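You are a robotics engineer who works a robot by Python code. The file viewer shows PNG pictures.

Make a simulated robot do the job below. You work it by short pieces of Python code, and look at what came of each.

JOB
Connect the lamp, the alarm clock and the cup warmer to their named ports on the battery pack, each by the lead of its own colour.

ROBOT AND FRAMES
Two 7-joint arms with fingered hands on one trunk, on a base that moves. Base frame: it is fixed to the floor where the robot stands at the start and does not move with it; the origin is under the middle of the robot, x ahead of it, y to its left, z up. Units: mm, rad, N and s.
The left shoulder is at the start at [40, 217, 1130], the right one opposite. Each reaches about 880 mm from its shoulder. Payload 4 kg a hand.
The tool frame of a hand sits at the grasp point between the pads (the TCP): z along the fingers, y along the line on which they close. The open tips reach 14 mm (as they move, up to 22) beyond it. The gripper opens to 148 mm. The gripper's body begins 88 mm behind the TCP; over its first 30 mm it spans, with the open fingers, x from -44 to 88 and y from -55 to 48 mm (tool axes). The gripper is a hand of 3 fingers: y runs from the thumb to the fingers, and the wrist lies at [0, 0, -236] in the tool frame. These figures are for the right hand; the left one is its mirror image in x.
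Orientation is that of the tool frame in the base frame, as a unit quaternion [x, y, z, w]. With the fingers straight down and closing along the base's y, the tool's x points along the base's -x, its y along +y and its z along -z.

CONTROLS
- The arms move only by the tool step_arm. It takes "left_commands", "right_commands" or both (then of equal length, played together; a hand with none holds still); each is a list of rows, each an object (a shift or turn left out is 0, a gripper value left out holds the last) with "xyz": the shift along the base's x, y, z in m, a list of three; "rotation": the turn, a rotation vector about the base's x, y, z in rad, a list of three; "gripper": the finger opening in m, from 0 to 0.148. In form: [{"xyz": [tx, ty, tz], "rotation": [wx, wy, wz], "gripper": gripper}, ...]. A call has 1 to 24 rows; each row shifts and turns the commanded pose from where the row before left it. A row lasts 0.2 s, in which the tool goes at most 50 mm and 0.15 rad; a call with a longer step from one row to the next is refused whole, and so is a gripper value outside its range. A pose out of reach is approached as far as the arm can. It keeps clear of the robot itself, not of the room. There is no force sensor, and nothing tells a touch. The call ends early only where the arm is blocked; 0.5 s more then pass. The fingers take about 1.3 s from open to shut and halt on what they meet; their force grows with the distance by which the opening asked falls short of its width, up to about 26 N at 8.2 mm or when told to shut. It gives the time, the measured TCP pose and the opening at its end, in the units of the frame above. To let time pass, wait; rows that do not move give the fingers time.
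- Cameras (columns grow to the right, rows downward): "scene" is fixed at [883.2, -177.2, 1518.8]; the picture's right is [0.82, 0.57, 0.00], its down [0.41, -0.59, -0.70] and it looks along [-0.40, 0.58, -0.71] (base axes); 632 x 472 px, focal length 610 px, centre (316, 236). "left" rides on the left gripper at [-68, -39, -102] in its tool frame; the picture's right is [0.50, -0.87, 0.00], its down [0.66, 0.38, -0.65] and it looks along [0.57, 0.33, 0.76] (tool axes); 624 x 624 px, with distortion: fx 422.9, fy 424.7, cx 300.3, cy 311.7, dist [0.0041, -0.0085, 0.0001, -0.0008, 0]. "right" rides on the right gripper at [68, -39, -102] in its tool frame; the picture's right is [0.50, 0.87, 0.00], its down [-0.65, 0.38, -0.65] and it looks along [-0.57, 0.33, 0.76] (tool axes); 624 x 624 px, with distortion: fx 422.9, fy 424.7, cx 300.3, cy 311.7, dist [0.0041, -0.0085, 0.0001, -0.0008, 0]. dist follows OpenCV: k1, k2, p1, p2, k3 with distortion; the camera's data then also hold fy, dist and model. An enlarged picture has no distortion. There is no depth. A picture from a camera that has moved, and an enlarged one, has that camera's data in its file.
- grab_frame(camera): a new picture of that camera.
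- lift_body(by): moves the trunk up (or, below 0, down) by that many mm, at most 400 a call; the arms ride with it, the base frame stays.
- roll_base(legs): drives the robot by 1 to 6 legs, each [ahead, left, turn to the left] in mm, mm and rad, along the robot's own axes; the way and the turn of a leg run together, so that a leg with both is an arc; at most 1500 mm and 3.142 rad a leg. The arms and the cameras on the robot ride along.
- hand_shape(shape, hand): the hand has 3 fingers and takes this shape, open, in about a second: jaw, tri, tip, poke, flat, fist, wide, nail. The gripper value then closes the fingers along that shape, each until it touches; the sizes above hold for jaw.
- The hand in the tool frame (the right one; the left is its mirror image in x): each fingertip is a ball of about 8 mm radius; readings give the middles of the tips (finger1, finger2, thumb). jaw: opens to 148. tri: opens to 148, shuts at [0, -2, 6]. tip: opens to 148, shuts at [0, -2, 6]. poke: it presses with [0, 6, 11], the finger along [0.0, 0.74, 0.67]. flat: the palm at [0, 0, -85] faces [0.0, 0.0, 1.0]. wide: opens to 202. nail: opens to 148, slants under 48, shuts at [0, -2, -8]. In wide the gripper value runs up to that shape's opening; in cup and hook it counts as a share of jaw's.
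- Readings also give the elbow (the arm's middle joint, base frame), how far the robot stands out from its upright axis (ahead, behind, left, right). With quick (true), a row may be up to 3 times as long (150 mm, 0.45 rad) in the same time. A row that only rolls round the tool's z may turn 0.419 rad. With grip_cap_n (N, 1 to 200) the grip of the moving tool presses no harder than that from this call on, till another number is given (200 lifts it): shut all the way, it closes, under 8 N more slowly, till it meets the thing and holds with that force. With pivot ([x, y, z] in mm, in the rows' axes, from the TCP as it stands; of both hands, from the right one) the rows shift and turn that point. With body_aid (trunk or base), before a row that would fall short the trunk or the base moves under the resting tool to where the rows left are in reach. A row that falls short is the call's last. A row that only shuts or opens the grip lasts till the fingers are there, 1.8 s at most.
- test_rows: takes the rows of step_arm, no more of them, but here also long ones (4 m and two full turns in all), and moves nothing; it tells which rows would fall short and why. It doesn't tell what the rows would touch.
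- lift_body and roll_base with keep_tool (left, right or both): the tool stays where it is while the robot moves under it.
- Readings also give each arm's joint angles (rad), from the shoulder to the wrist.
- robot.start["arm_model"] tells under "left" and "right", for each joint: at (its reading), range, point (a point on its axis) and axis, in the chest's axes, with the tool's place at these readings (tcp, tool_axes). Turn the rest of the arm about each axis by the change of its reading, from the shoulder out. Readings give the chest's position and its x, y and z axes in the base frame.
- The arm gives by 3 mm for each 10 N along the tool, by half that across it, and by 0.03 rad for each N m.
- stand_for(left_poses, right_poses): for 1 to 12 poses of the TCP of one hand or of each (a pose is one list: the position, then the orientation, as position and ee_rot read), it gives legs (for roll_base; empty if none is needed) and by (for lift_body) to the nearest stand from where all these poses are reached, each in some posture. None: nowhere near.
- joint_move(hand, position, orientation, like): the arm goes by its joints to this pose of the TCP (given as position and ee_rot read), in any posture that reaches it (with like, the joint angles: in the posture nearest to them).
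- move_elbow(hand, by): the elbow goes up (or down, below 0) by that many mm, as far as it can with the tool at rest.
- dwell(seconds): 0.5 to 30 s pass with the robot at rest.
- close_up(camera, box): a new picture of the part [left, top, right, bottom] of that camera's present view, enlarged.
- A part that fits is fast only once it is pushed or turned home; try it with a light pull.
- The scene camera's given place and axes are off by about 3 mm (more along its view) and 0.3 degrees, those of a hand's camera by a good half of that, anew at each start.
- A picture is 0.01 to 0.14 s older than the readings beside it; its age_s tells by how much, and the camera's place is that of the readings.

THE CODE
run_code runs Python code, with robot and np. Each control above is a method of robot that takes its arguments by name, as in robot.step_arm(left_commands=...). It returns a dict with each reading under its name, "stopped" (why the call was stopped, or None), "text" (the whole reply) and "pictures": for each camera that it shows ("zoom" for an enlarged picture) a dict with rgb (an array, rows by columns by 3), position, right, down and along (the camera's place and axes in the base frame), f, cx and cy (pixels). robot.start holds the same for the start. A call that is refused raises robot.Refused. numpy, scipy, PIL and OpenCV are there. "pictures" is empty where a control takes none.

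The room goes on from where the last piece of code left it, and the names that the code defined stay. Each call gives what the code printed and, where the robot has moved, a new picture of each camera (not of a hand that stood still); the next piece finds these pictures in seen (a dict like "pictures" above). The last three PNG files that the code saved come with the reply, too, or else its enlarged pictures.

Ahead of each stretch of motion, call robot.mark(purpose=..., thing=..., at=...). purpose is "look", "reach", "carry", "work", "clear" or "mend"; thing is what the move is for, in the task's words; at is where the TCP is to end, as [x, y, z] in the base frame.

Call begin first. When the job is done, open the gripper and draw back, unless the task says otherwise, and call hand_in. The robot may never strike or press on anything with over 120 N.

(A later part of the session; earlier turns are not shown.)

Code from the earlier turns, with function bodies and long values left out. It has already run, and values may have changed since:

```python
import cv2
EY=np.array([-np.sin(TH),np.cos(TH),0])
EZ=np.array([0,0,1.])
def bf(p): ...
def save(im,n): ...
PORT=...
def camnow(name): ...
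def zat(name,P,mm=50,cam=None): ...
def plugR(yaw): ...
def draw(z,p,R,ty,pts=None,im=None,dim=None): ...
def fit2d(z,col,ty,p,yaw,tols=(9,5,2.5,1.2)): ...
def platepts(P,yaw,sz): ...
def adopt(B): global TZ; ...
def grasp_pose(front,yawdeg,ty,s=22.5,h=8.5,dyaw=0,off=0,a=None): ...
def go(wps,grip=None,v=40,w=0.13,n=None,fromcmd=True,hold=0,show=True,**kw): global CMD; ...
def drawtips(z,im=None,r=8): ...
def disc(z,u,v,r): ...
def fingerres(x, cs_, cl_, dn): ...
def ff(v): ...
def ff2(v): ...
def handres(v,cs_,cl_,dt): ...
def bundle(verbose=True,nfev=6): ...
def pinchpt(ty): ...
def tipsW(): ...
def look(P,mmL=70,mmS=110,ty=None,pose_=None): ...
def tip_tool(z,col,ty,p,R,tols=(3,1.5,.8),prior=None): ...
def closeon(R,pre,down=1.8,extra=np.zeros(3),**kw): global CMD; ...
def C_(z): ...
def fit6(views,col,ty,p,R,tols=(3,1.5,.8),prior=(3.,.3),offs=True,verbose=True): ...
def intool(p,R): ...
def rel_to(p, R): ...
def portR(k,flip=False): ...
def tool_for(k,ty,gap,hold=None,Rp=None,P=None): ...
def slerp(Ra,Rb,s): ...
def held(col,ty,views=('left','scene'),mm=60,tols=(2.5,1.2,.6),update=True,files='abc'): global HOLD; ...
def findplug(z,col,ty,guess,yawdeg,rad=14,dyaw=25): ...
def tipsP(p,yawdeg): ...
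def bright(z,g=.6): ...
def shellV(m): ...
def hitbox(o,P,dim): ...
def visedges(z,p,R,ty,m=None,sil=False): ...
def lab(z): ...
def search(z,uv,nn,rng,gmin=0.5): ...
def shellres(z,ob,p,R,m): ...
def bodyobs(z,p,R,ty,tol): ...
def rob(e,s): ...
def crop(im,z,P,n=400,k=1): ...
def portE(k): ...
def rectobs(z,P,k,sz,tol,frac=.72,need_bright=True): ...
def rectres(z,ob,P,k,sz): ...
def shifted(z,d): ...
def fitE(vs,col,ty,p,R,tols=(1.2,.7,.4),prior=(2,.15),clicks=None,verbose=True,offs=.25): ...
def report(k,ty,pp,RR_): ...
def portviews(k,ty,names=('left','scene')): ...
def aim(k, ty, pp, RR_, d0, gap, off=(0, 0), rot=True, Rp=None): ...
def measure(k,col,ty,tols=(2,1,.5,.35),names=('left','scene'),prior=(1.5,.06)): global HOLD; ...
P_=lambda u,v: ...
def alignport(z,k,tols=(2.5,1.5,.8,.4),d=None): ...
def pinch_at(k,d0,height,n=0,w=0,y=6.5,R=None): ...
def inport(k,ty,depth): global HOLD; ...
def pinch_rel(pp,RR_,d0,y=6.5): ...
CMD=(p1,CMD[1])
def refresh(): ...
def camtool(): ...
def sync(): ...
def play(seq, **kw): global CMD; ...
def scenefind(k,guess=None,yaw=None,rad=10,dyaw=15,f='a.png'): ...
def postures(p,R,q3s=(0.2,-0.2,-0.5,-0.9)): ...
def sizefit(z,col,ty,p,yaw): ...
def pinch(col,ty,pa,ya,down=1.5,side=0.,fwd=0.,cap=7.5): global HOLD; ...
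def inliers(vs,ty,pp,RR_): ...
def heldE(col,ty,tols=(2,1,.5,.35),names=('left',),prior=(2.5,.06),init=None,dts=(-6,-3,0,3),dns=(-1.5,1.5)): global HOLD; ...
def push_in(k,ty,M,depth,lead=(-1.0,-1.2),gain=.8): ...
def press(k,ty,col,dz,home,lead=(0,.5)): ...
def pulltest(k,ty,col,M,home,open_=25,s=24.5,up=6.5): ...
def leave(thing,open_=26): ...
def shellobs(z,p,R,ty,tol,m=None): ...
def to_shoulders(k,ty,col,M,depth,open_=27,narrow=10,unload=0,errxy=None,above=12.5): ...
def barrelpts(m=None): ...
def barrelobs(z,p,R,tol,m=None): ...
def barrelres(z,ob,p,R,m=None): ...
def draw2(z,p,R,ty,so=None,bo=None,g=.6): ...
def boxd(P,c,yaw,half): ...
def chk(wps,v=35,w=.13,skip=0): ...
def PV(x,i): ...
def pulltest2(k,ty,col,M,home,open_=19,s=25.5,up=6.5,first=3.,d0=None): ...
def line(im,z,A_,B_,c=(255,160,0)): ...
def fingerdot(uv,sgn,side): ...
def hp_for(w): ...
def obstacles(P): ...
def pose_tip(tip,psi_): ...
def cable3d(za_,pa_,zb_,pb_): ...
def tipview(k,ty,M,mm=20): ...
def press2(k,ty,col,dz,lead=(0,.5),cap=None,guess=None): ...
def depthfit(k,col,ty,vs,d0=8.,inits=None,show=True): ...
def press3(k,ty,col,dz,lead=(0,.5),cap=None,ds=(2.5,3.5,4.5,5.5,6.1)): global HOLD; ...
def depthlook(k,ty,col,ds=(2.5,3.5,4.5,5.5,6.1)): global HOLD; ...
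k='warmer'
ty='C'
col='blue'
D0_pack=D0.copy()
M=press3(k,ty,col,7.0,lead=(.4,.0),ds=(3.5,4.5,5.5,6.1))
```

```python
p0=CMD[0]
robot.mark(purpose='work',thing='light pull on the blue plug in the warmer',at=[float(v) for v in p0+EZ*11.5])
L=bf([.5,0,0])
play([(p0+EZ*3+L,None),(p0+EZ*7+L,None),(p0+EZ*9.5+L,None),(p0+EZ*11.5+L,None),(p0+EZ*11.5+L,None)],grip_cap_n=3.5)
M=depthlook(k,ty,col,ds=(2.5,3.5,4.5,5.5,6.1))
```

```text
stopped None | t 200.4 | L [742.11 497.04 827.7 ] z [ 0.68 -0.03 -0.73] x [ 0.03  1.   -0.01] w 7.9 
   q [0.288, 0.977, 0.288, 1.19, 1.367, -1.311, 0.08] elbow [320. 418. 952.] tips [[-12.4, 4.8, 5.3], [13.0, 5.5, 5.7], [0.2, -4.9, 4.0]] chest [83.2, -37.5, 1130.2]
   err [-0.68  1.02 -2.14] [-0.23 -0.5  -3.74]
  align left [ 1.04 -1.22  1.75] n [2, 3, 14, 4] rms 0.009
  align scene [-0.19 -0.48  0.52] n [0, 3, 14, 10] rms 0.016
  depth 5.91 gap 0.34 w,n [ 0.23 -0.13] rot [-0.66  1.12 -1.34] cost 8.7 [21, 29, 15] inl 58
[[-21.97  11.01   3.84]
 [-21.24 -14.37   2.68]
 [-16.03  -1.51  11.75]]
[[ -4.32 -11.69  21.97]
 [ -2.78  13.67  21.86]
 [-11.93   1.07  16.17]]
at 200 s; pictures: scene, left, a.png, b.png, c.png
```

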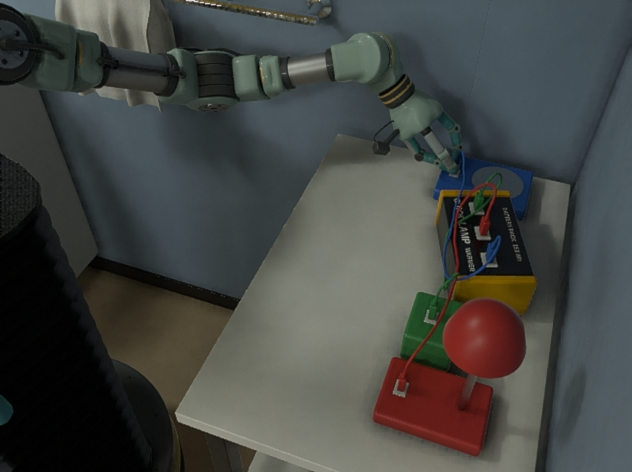

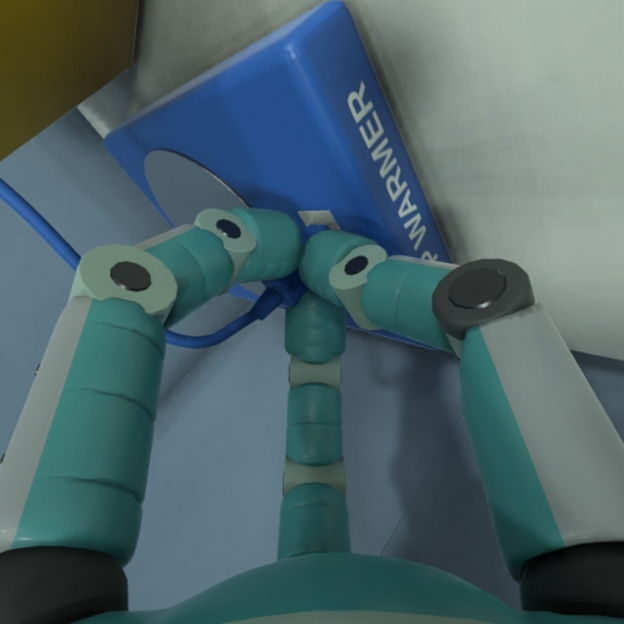

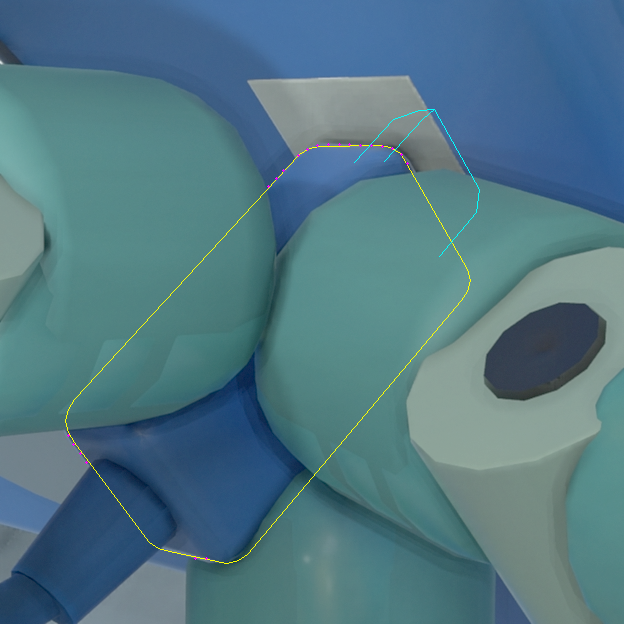

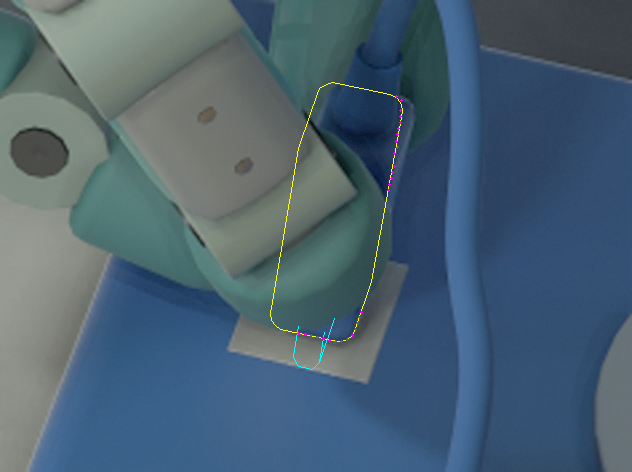

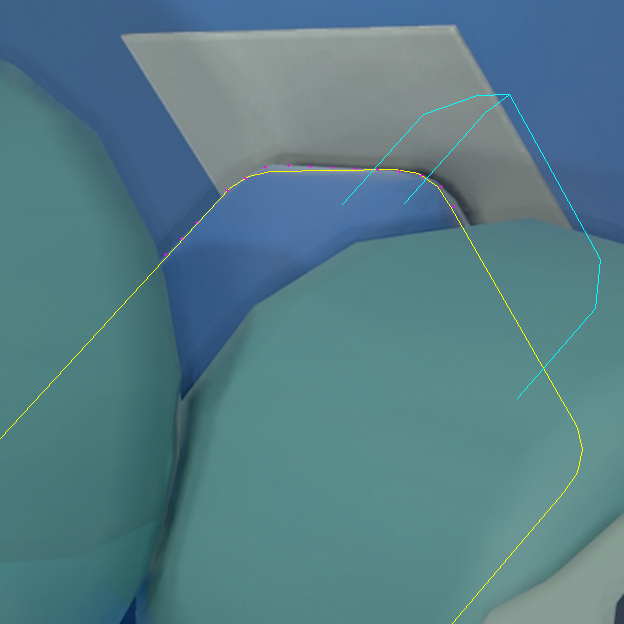

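```python
ZCLIP=None;AVOID=None;PLUGGED=['pW','pL','pC','lamp','clock','warmer']
p0,R0=CMD;pE=bf([640,430,920])
HP=hp_for(27)
wps=[(p0-R0[:,2]*34+EZ*14,R0),(bf([680,470,895]),R0),(pE,R0)]
path=chk(wps,v=32)
robot.mark(purpose='clear',thing='blue plug in the cup warmer',at=[float(v) for v in pE])
play([(p0+EZ*1.5,22),(p0+EZ*5-R0[:,2]*4,24)],grip_cap_n=7.5)
go(wps,grip=lambda i,n:[24,24,36,52,68,80,80,80,80,80][min(i,9)],v=32)
cs=camnow('scene');cl=camnow('left')
ims=[]
for kk in ('pW','pL','pC','lamp','clock','warmer'):
    ims.append(cv2.resize(bright(zat('scene',PORT[kk]+EZ*12,60,cs),.7),(506,378)))
save(np.vstack([np.hstack(ims[:3]),np.hstack(ims[3:])]),'a.png')
save(bright(zat('scene',bf([790,270,840]),520,cs),.7),'b.png')
```

```text
rows 7
0 [737. 497. 842.] [(1, 'warmer', 1), (34, 'table', 8)]
1 [723. 497. 865.] [(19, 'warmer', 1), (57, 'table', 8)]
2 [703. 489. 881.] [(41, 'warmer', 1), (73, 'table', 8)]
3 [684. 474. 892.] [(62, 'warmer', 1), (84, 'table', 8)]
4 [666. 457. 904.] [(85, 'warmer', 1), (91, 'pack', 0)]
5 [648. 440. 915.] [(101, 'pack', 0), (107, 'table', 8)]
6 [640. 430. 920.] [(108, 'pack', 0), (112, 'table', 8)]
every row is in reach
left fingertips at the last pose, as now bent (base frame): [[521.0, 566.0, 919.0], [515.0, 591.0, 919.0], [510.0, 576.0, 913.0]]
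stopped None | t 201.4 | L [739.34 497.13 836.1 ] z [ 0.68 -0.03 -0.73] x [ 0.03  1.   -0.01] w 25.3 
   q [0.271, 0.993, 0.3, 1.218, 1.381, -1.328, 0.106] elbow [313. 425. 953.] tips [[-17.5, 8.6, 5.7], [18.9, 9.5, 4.7], [-0.1, -18.2, 5.1]] chest [83.0, -37.8, 1130.3]
   err [-0.72  0.99 -1.67] [ 0.3  -2.41 -1.82]
stopped None | t 203.2 | L [640.4  432.17 918.  ] z [ 0.68 -0.03 -0.73] x [ 0.03  1.   -0.01] w 78.4 
   q [-0.202, 1.037, 0.691, 1.871, 1.515, -1.623, 0.63] elbow [228. 457. 963.] tips [[-40.5, 22.5, 6.1], [41.6, 24.5, 6.8], [-1.1, -48.7, 5.3]] chest [82.1, -37.9, 1131.9]
   rows 6 err [ 0.4   2.17 -2.  ] [-1.18 -3.54 -2.38]
at 203 s; pictures: scene, left, a.png, b.png
```

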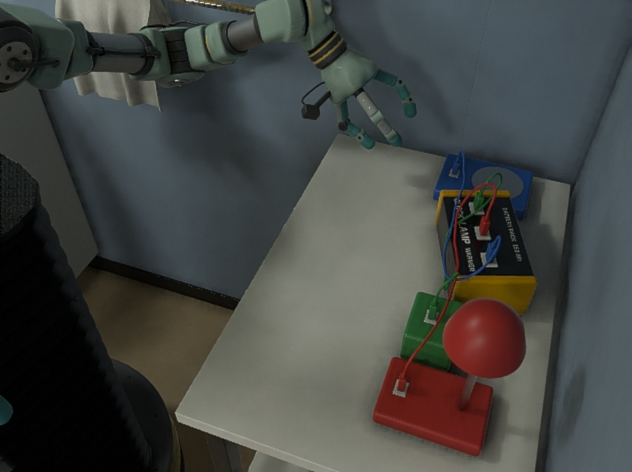

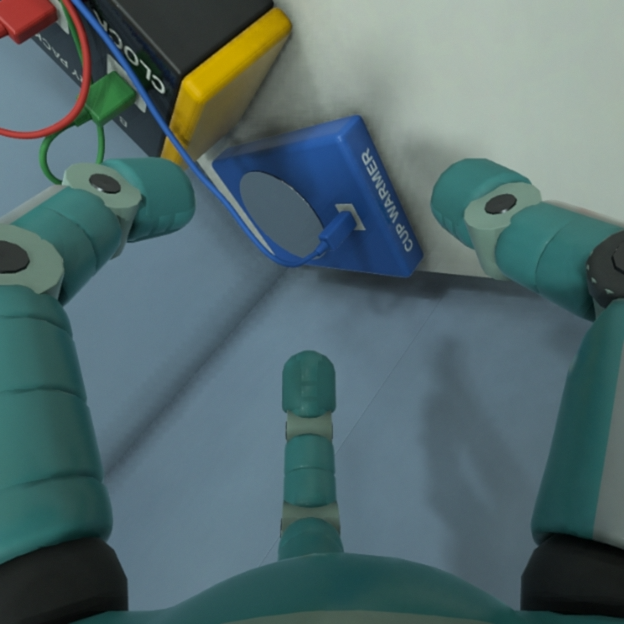

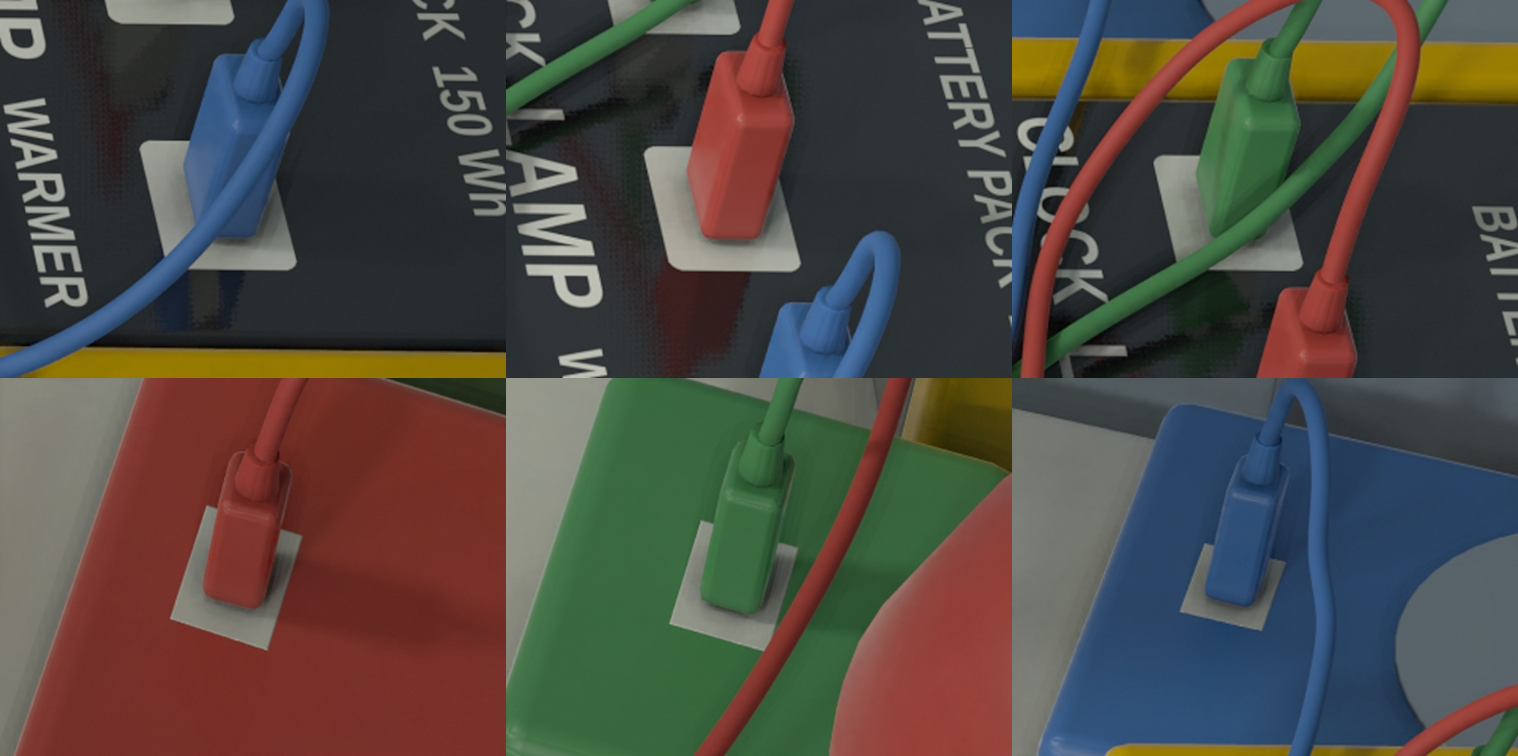

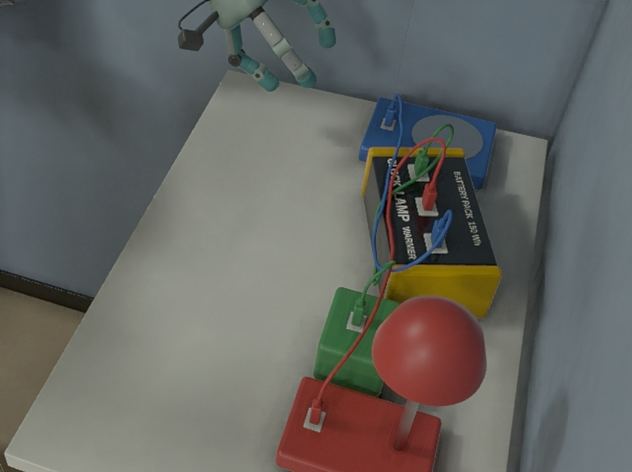

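```python
for kk,cc,tt,home in (('pW','blue','A',8.2),('pL','red','A',8.2),('pC','green','A',8.2),('lamp','red','B',9),('clock','green','C',6.1),('warmer','blue','C',6.1)):
    z=C_(zat('scene',PORT[kk]+EZ*12,55,cs));z['name']='scene';print(kk);z=alignport(z,kk)
    depthfit(kk,cc,tt,[z],inits=[(home-d_,0) for d_ in(0,1,2.5,4)],show=False)
s0=robot.start['pictures']['scene']['rgb'];s1=cs['rgb']
d=np.clip(np.abs(cv2.GaussianBlur(s0.astype(float),(0,0),1)-cv2.GaussianBlur(s1.astype(float),(0,0),1))*4,0,255).astype(np.uint8)
save(np.hstack([s0,s1]),'a.png');save(d,'b.png')
cr=camnow('right')
ims=[bright(zat('right',PORT['lamp']+EZ*8,45,cr),.7),bright(zat('right',PORT['clock']+EZ*8,45,cr),.7),bright(zat('left',PORT['warmer']+EZ*8,45,cl),.7),bright(zat('left',PORT['pC']+EZ*8,55,cl),.7)]
save(np.hstack([cv2.resize(i[::-1,::-1],(400,400)) for i in ims]),'c.png')
```

```text
pW
  align scene [-0.02 -0.6   0.56] n [5, 14, 13, 11] rms 0.008
  depth 8.24 gap 0.31 w,n [-0.02  0.05] rot [-1.61 -0.23 -1.78] cost 7.8 [85] inl 78
pL
  align scene [-0.02 -0.52  0.43] n [5, 14, 14, 11] rms 0.011
  depth 8.10 gap 0.45 w,n [-0.04  0.1 ] rot [-2.13 -0.54 -0.99] cost 9.3 [98] inl 92
pC
  align scene [-0.06 -0.58  0.56] n [5, 14, 11, 8] rms 0.018
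  depth 7.83 gap 0.72 w,n [-0.01  0.04] rot [-2.24 -1.68 -1.93] cost 10.0 [85] inl 77
lamp
  align scene [-0.09 -0.58  0.82] n [2, 14, 14, 13] rms 0.018
  depth 8.91 gap 0.29 w,n [-0.01 -0.21] rot [0.19 0.01 0.24] cost 6.0 [52] inl 47
clock
  align scene [-0.04 -0.68  0.8 ] n [2, 14, 14, 10] rms 0.026
  depth 6.64 gap -0.39 w,n [-0.01 -0.11] rot [1.34 0.49 0.17] cost 5.4 [49] inl 45
warmer
  align scene [-0.11 -0.38  0.75] n [2, 14, 14, 13] rms 0.029
  depth 6.20 gap 0.05 w,n [-0.01 -0.18] rot [ 1.26 -0.12  0.2 ] cost 3.1 [45] inl 44
at 203 s; pictures: a.png, b.png, c.png
```

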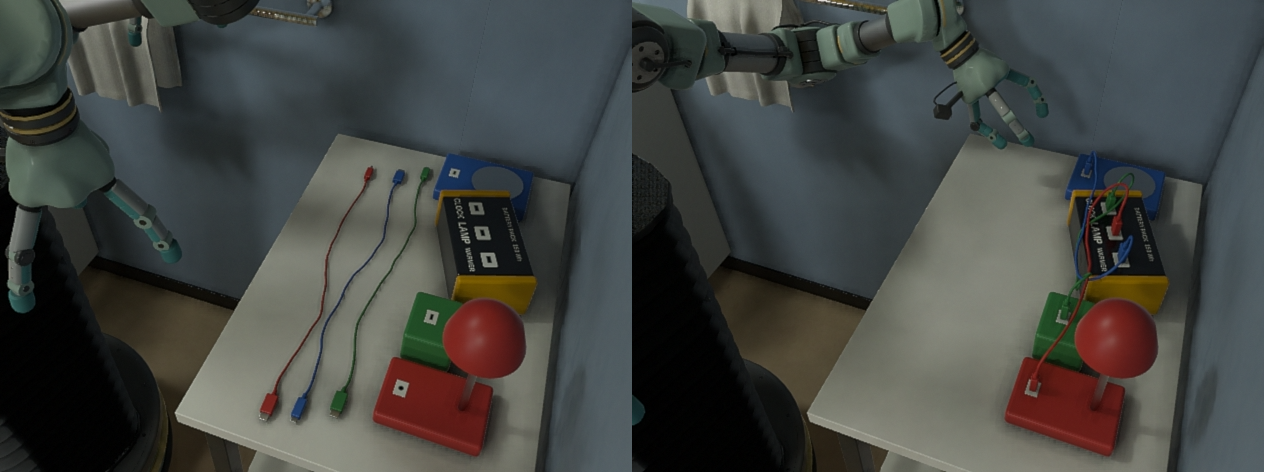

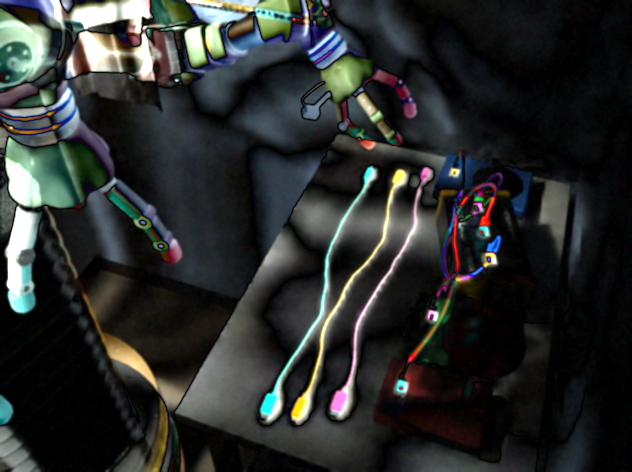

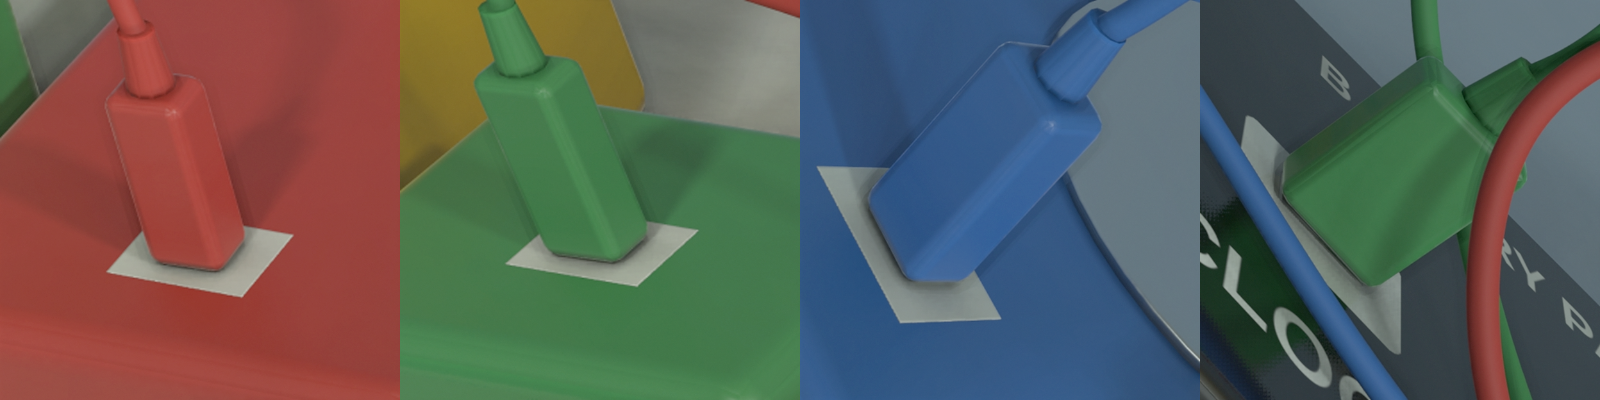

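```python
D0=D0_pack.copy()
z1=zat('left',PORT['pC']+EZ*2,24,cl);save(bright(z1,.6)[::-1,::-1].copy(),'a.png')
z=C_(zat('left',PORT['pC']+EZ*12,60,cl));z['name']='left';z=alignport(z,'pC')
z2=C_(zat('scene',PORT['pC']+EZ*12,55,cs));z2['name']='scene';z2=alignport(z2,'pC')
pp,RR_,xx=depthfit('pC','green','A',[z,z2],inits=[(d_,0) for d_ in(8.4,7.5,6.5)],show=False)
save(draw2(z,pp,RR_,'A'),'b.png')
ims=[bright(zat('scene',PORT[kk]+EZ*2-EY*6,22,cs),.6) for kk in('pW','pL','pC')];save(np.hstack([cv2.resize(i,(506,378)) for i in ims]),'c.png')
```

```text
align left [ 1.13 -0.36  2.61] n [8, 7, 14, 3] rms 0.022
  align scene [-0.06 -0.57  0.55] n [5, 14, 11, 8] rms 0.018
  depth 7.95 gap 0.60 w,n [-0.32 -0.07] rot [-2.08 -1.86 -1.43] cost 25.4 [84, 88] inl 145
at 203 s; pictures: a.png, b.png, c.png
```

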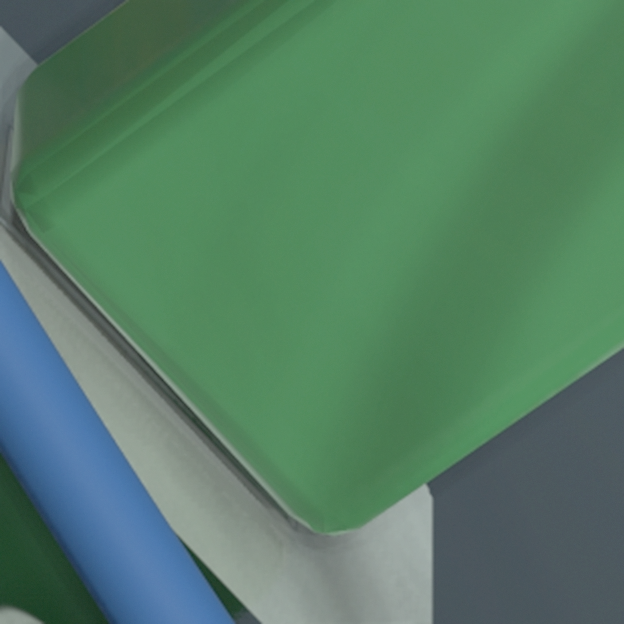

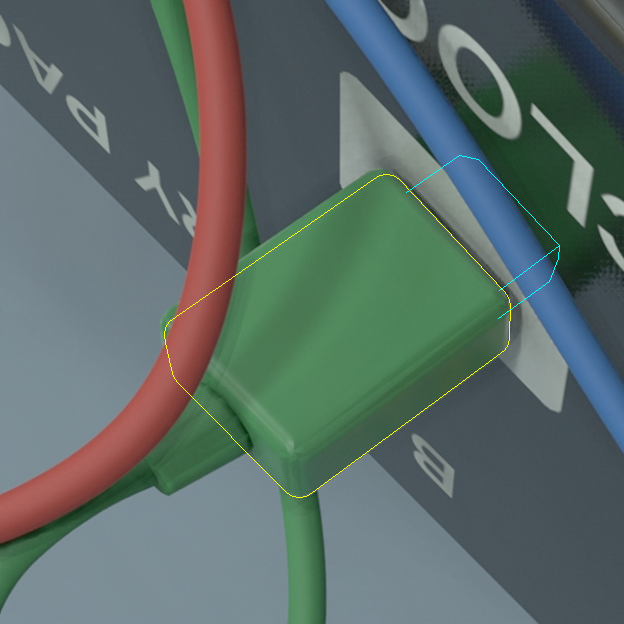

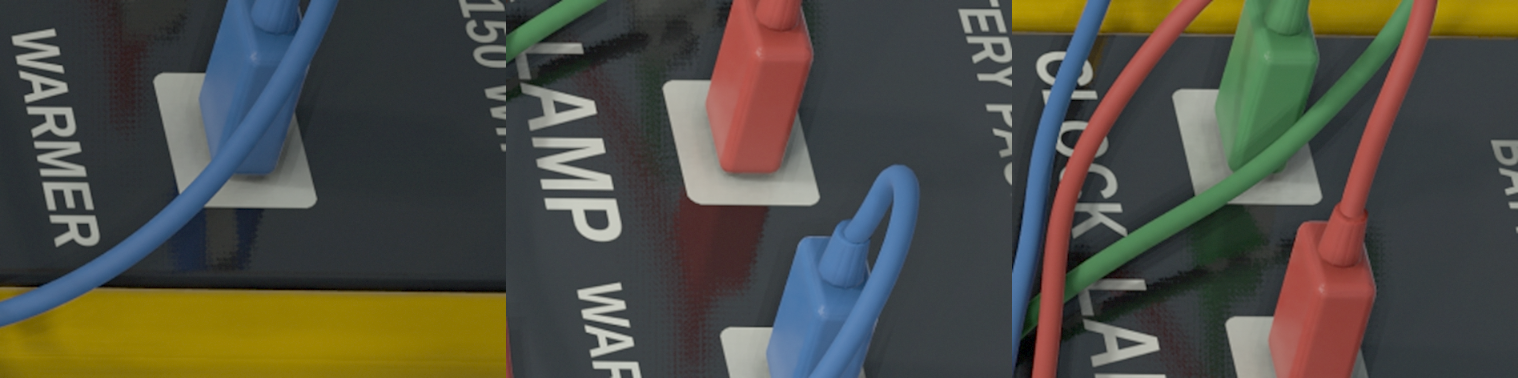

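Request:
hand_in()

```text
Handed in.
```

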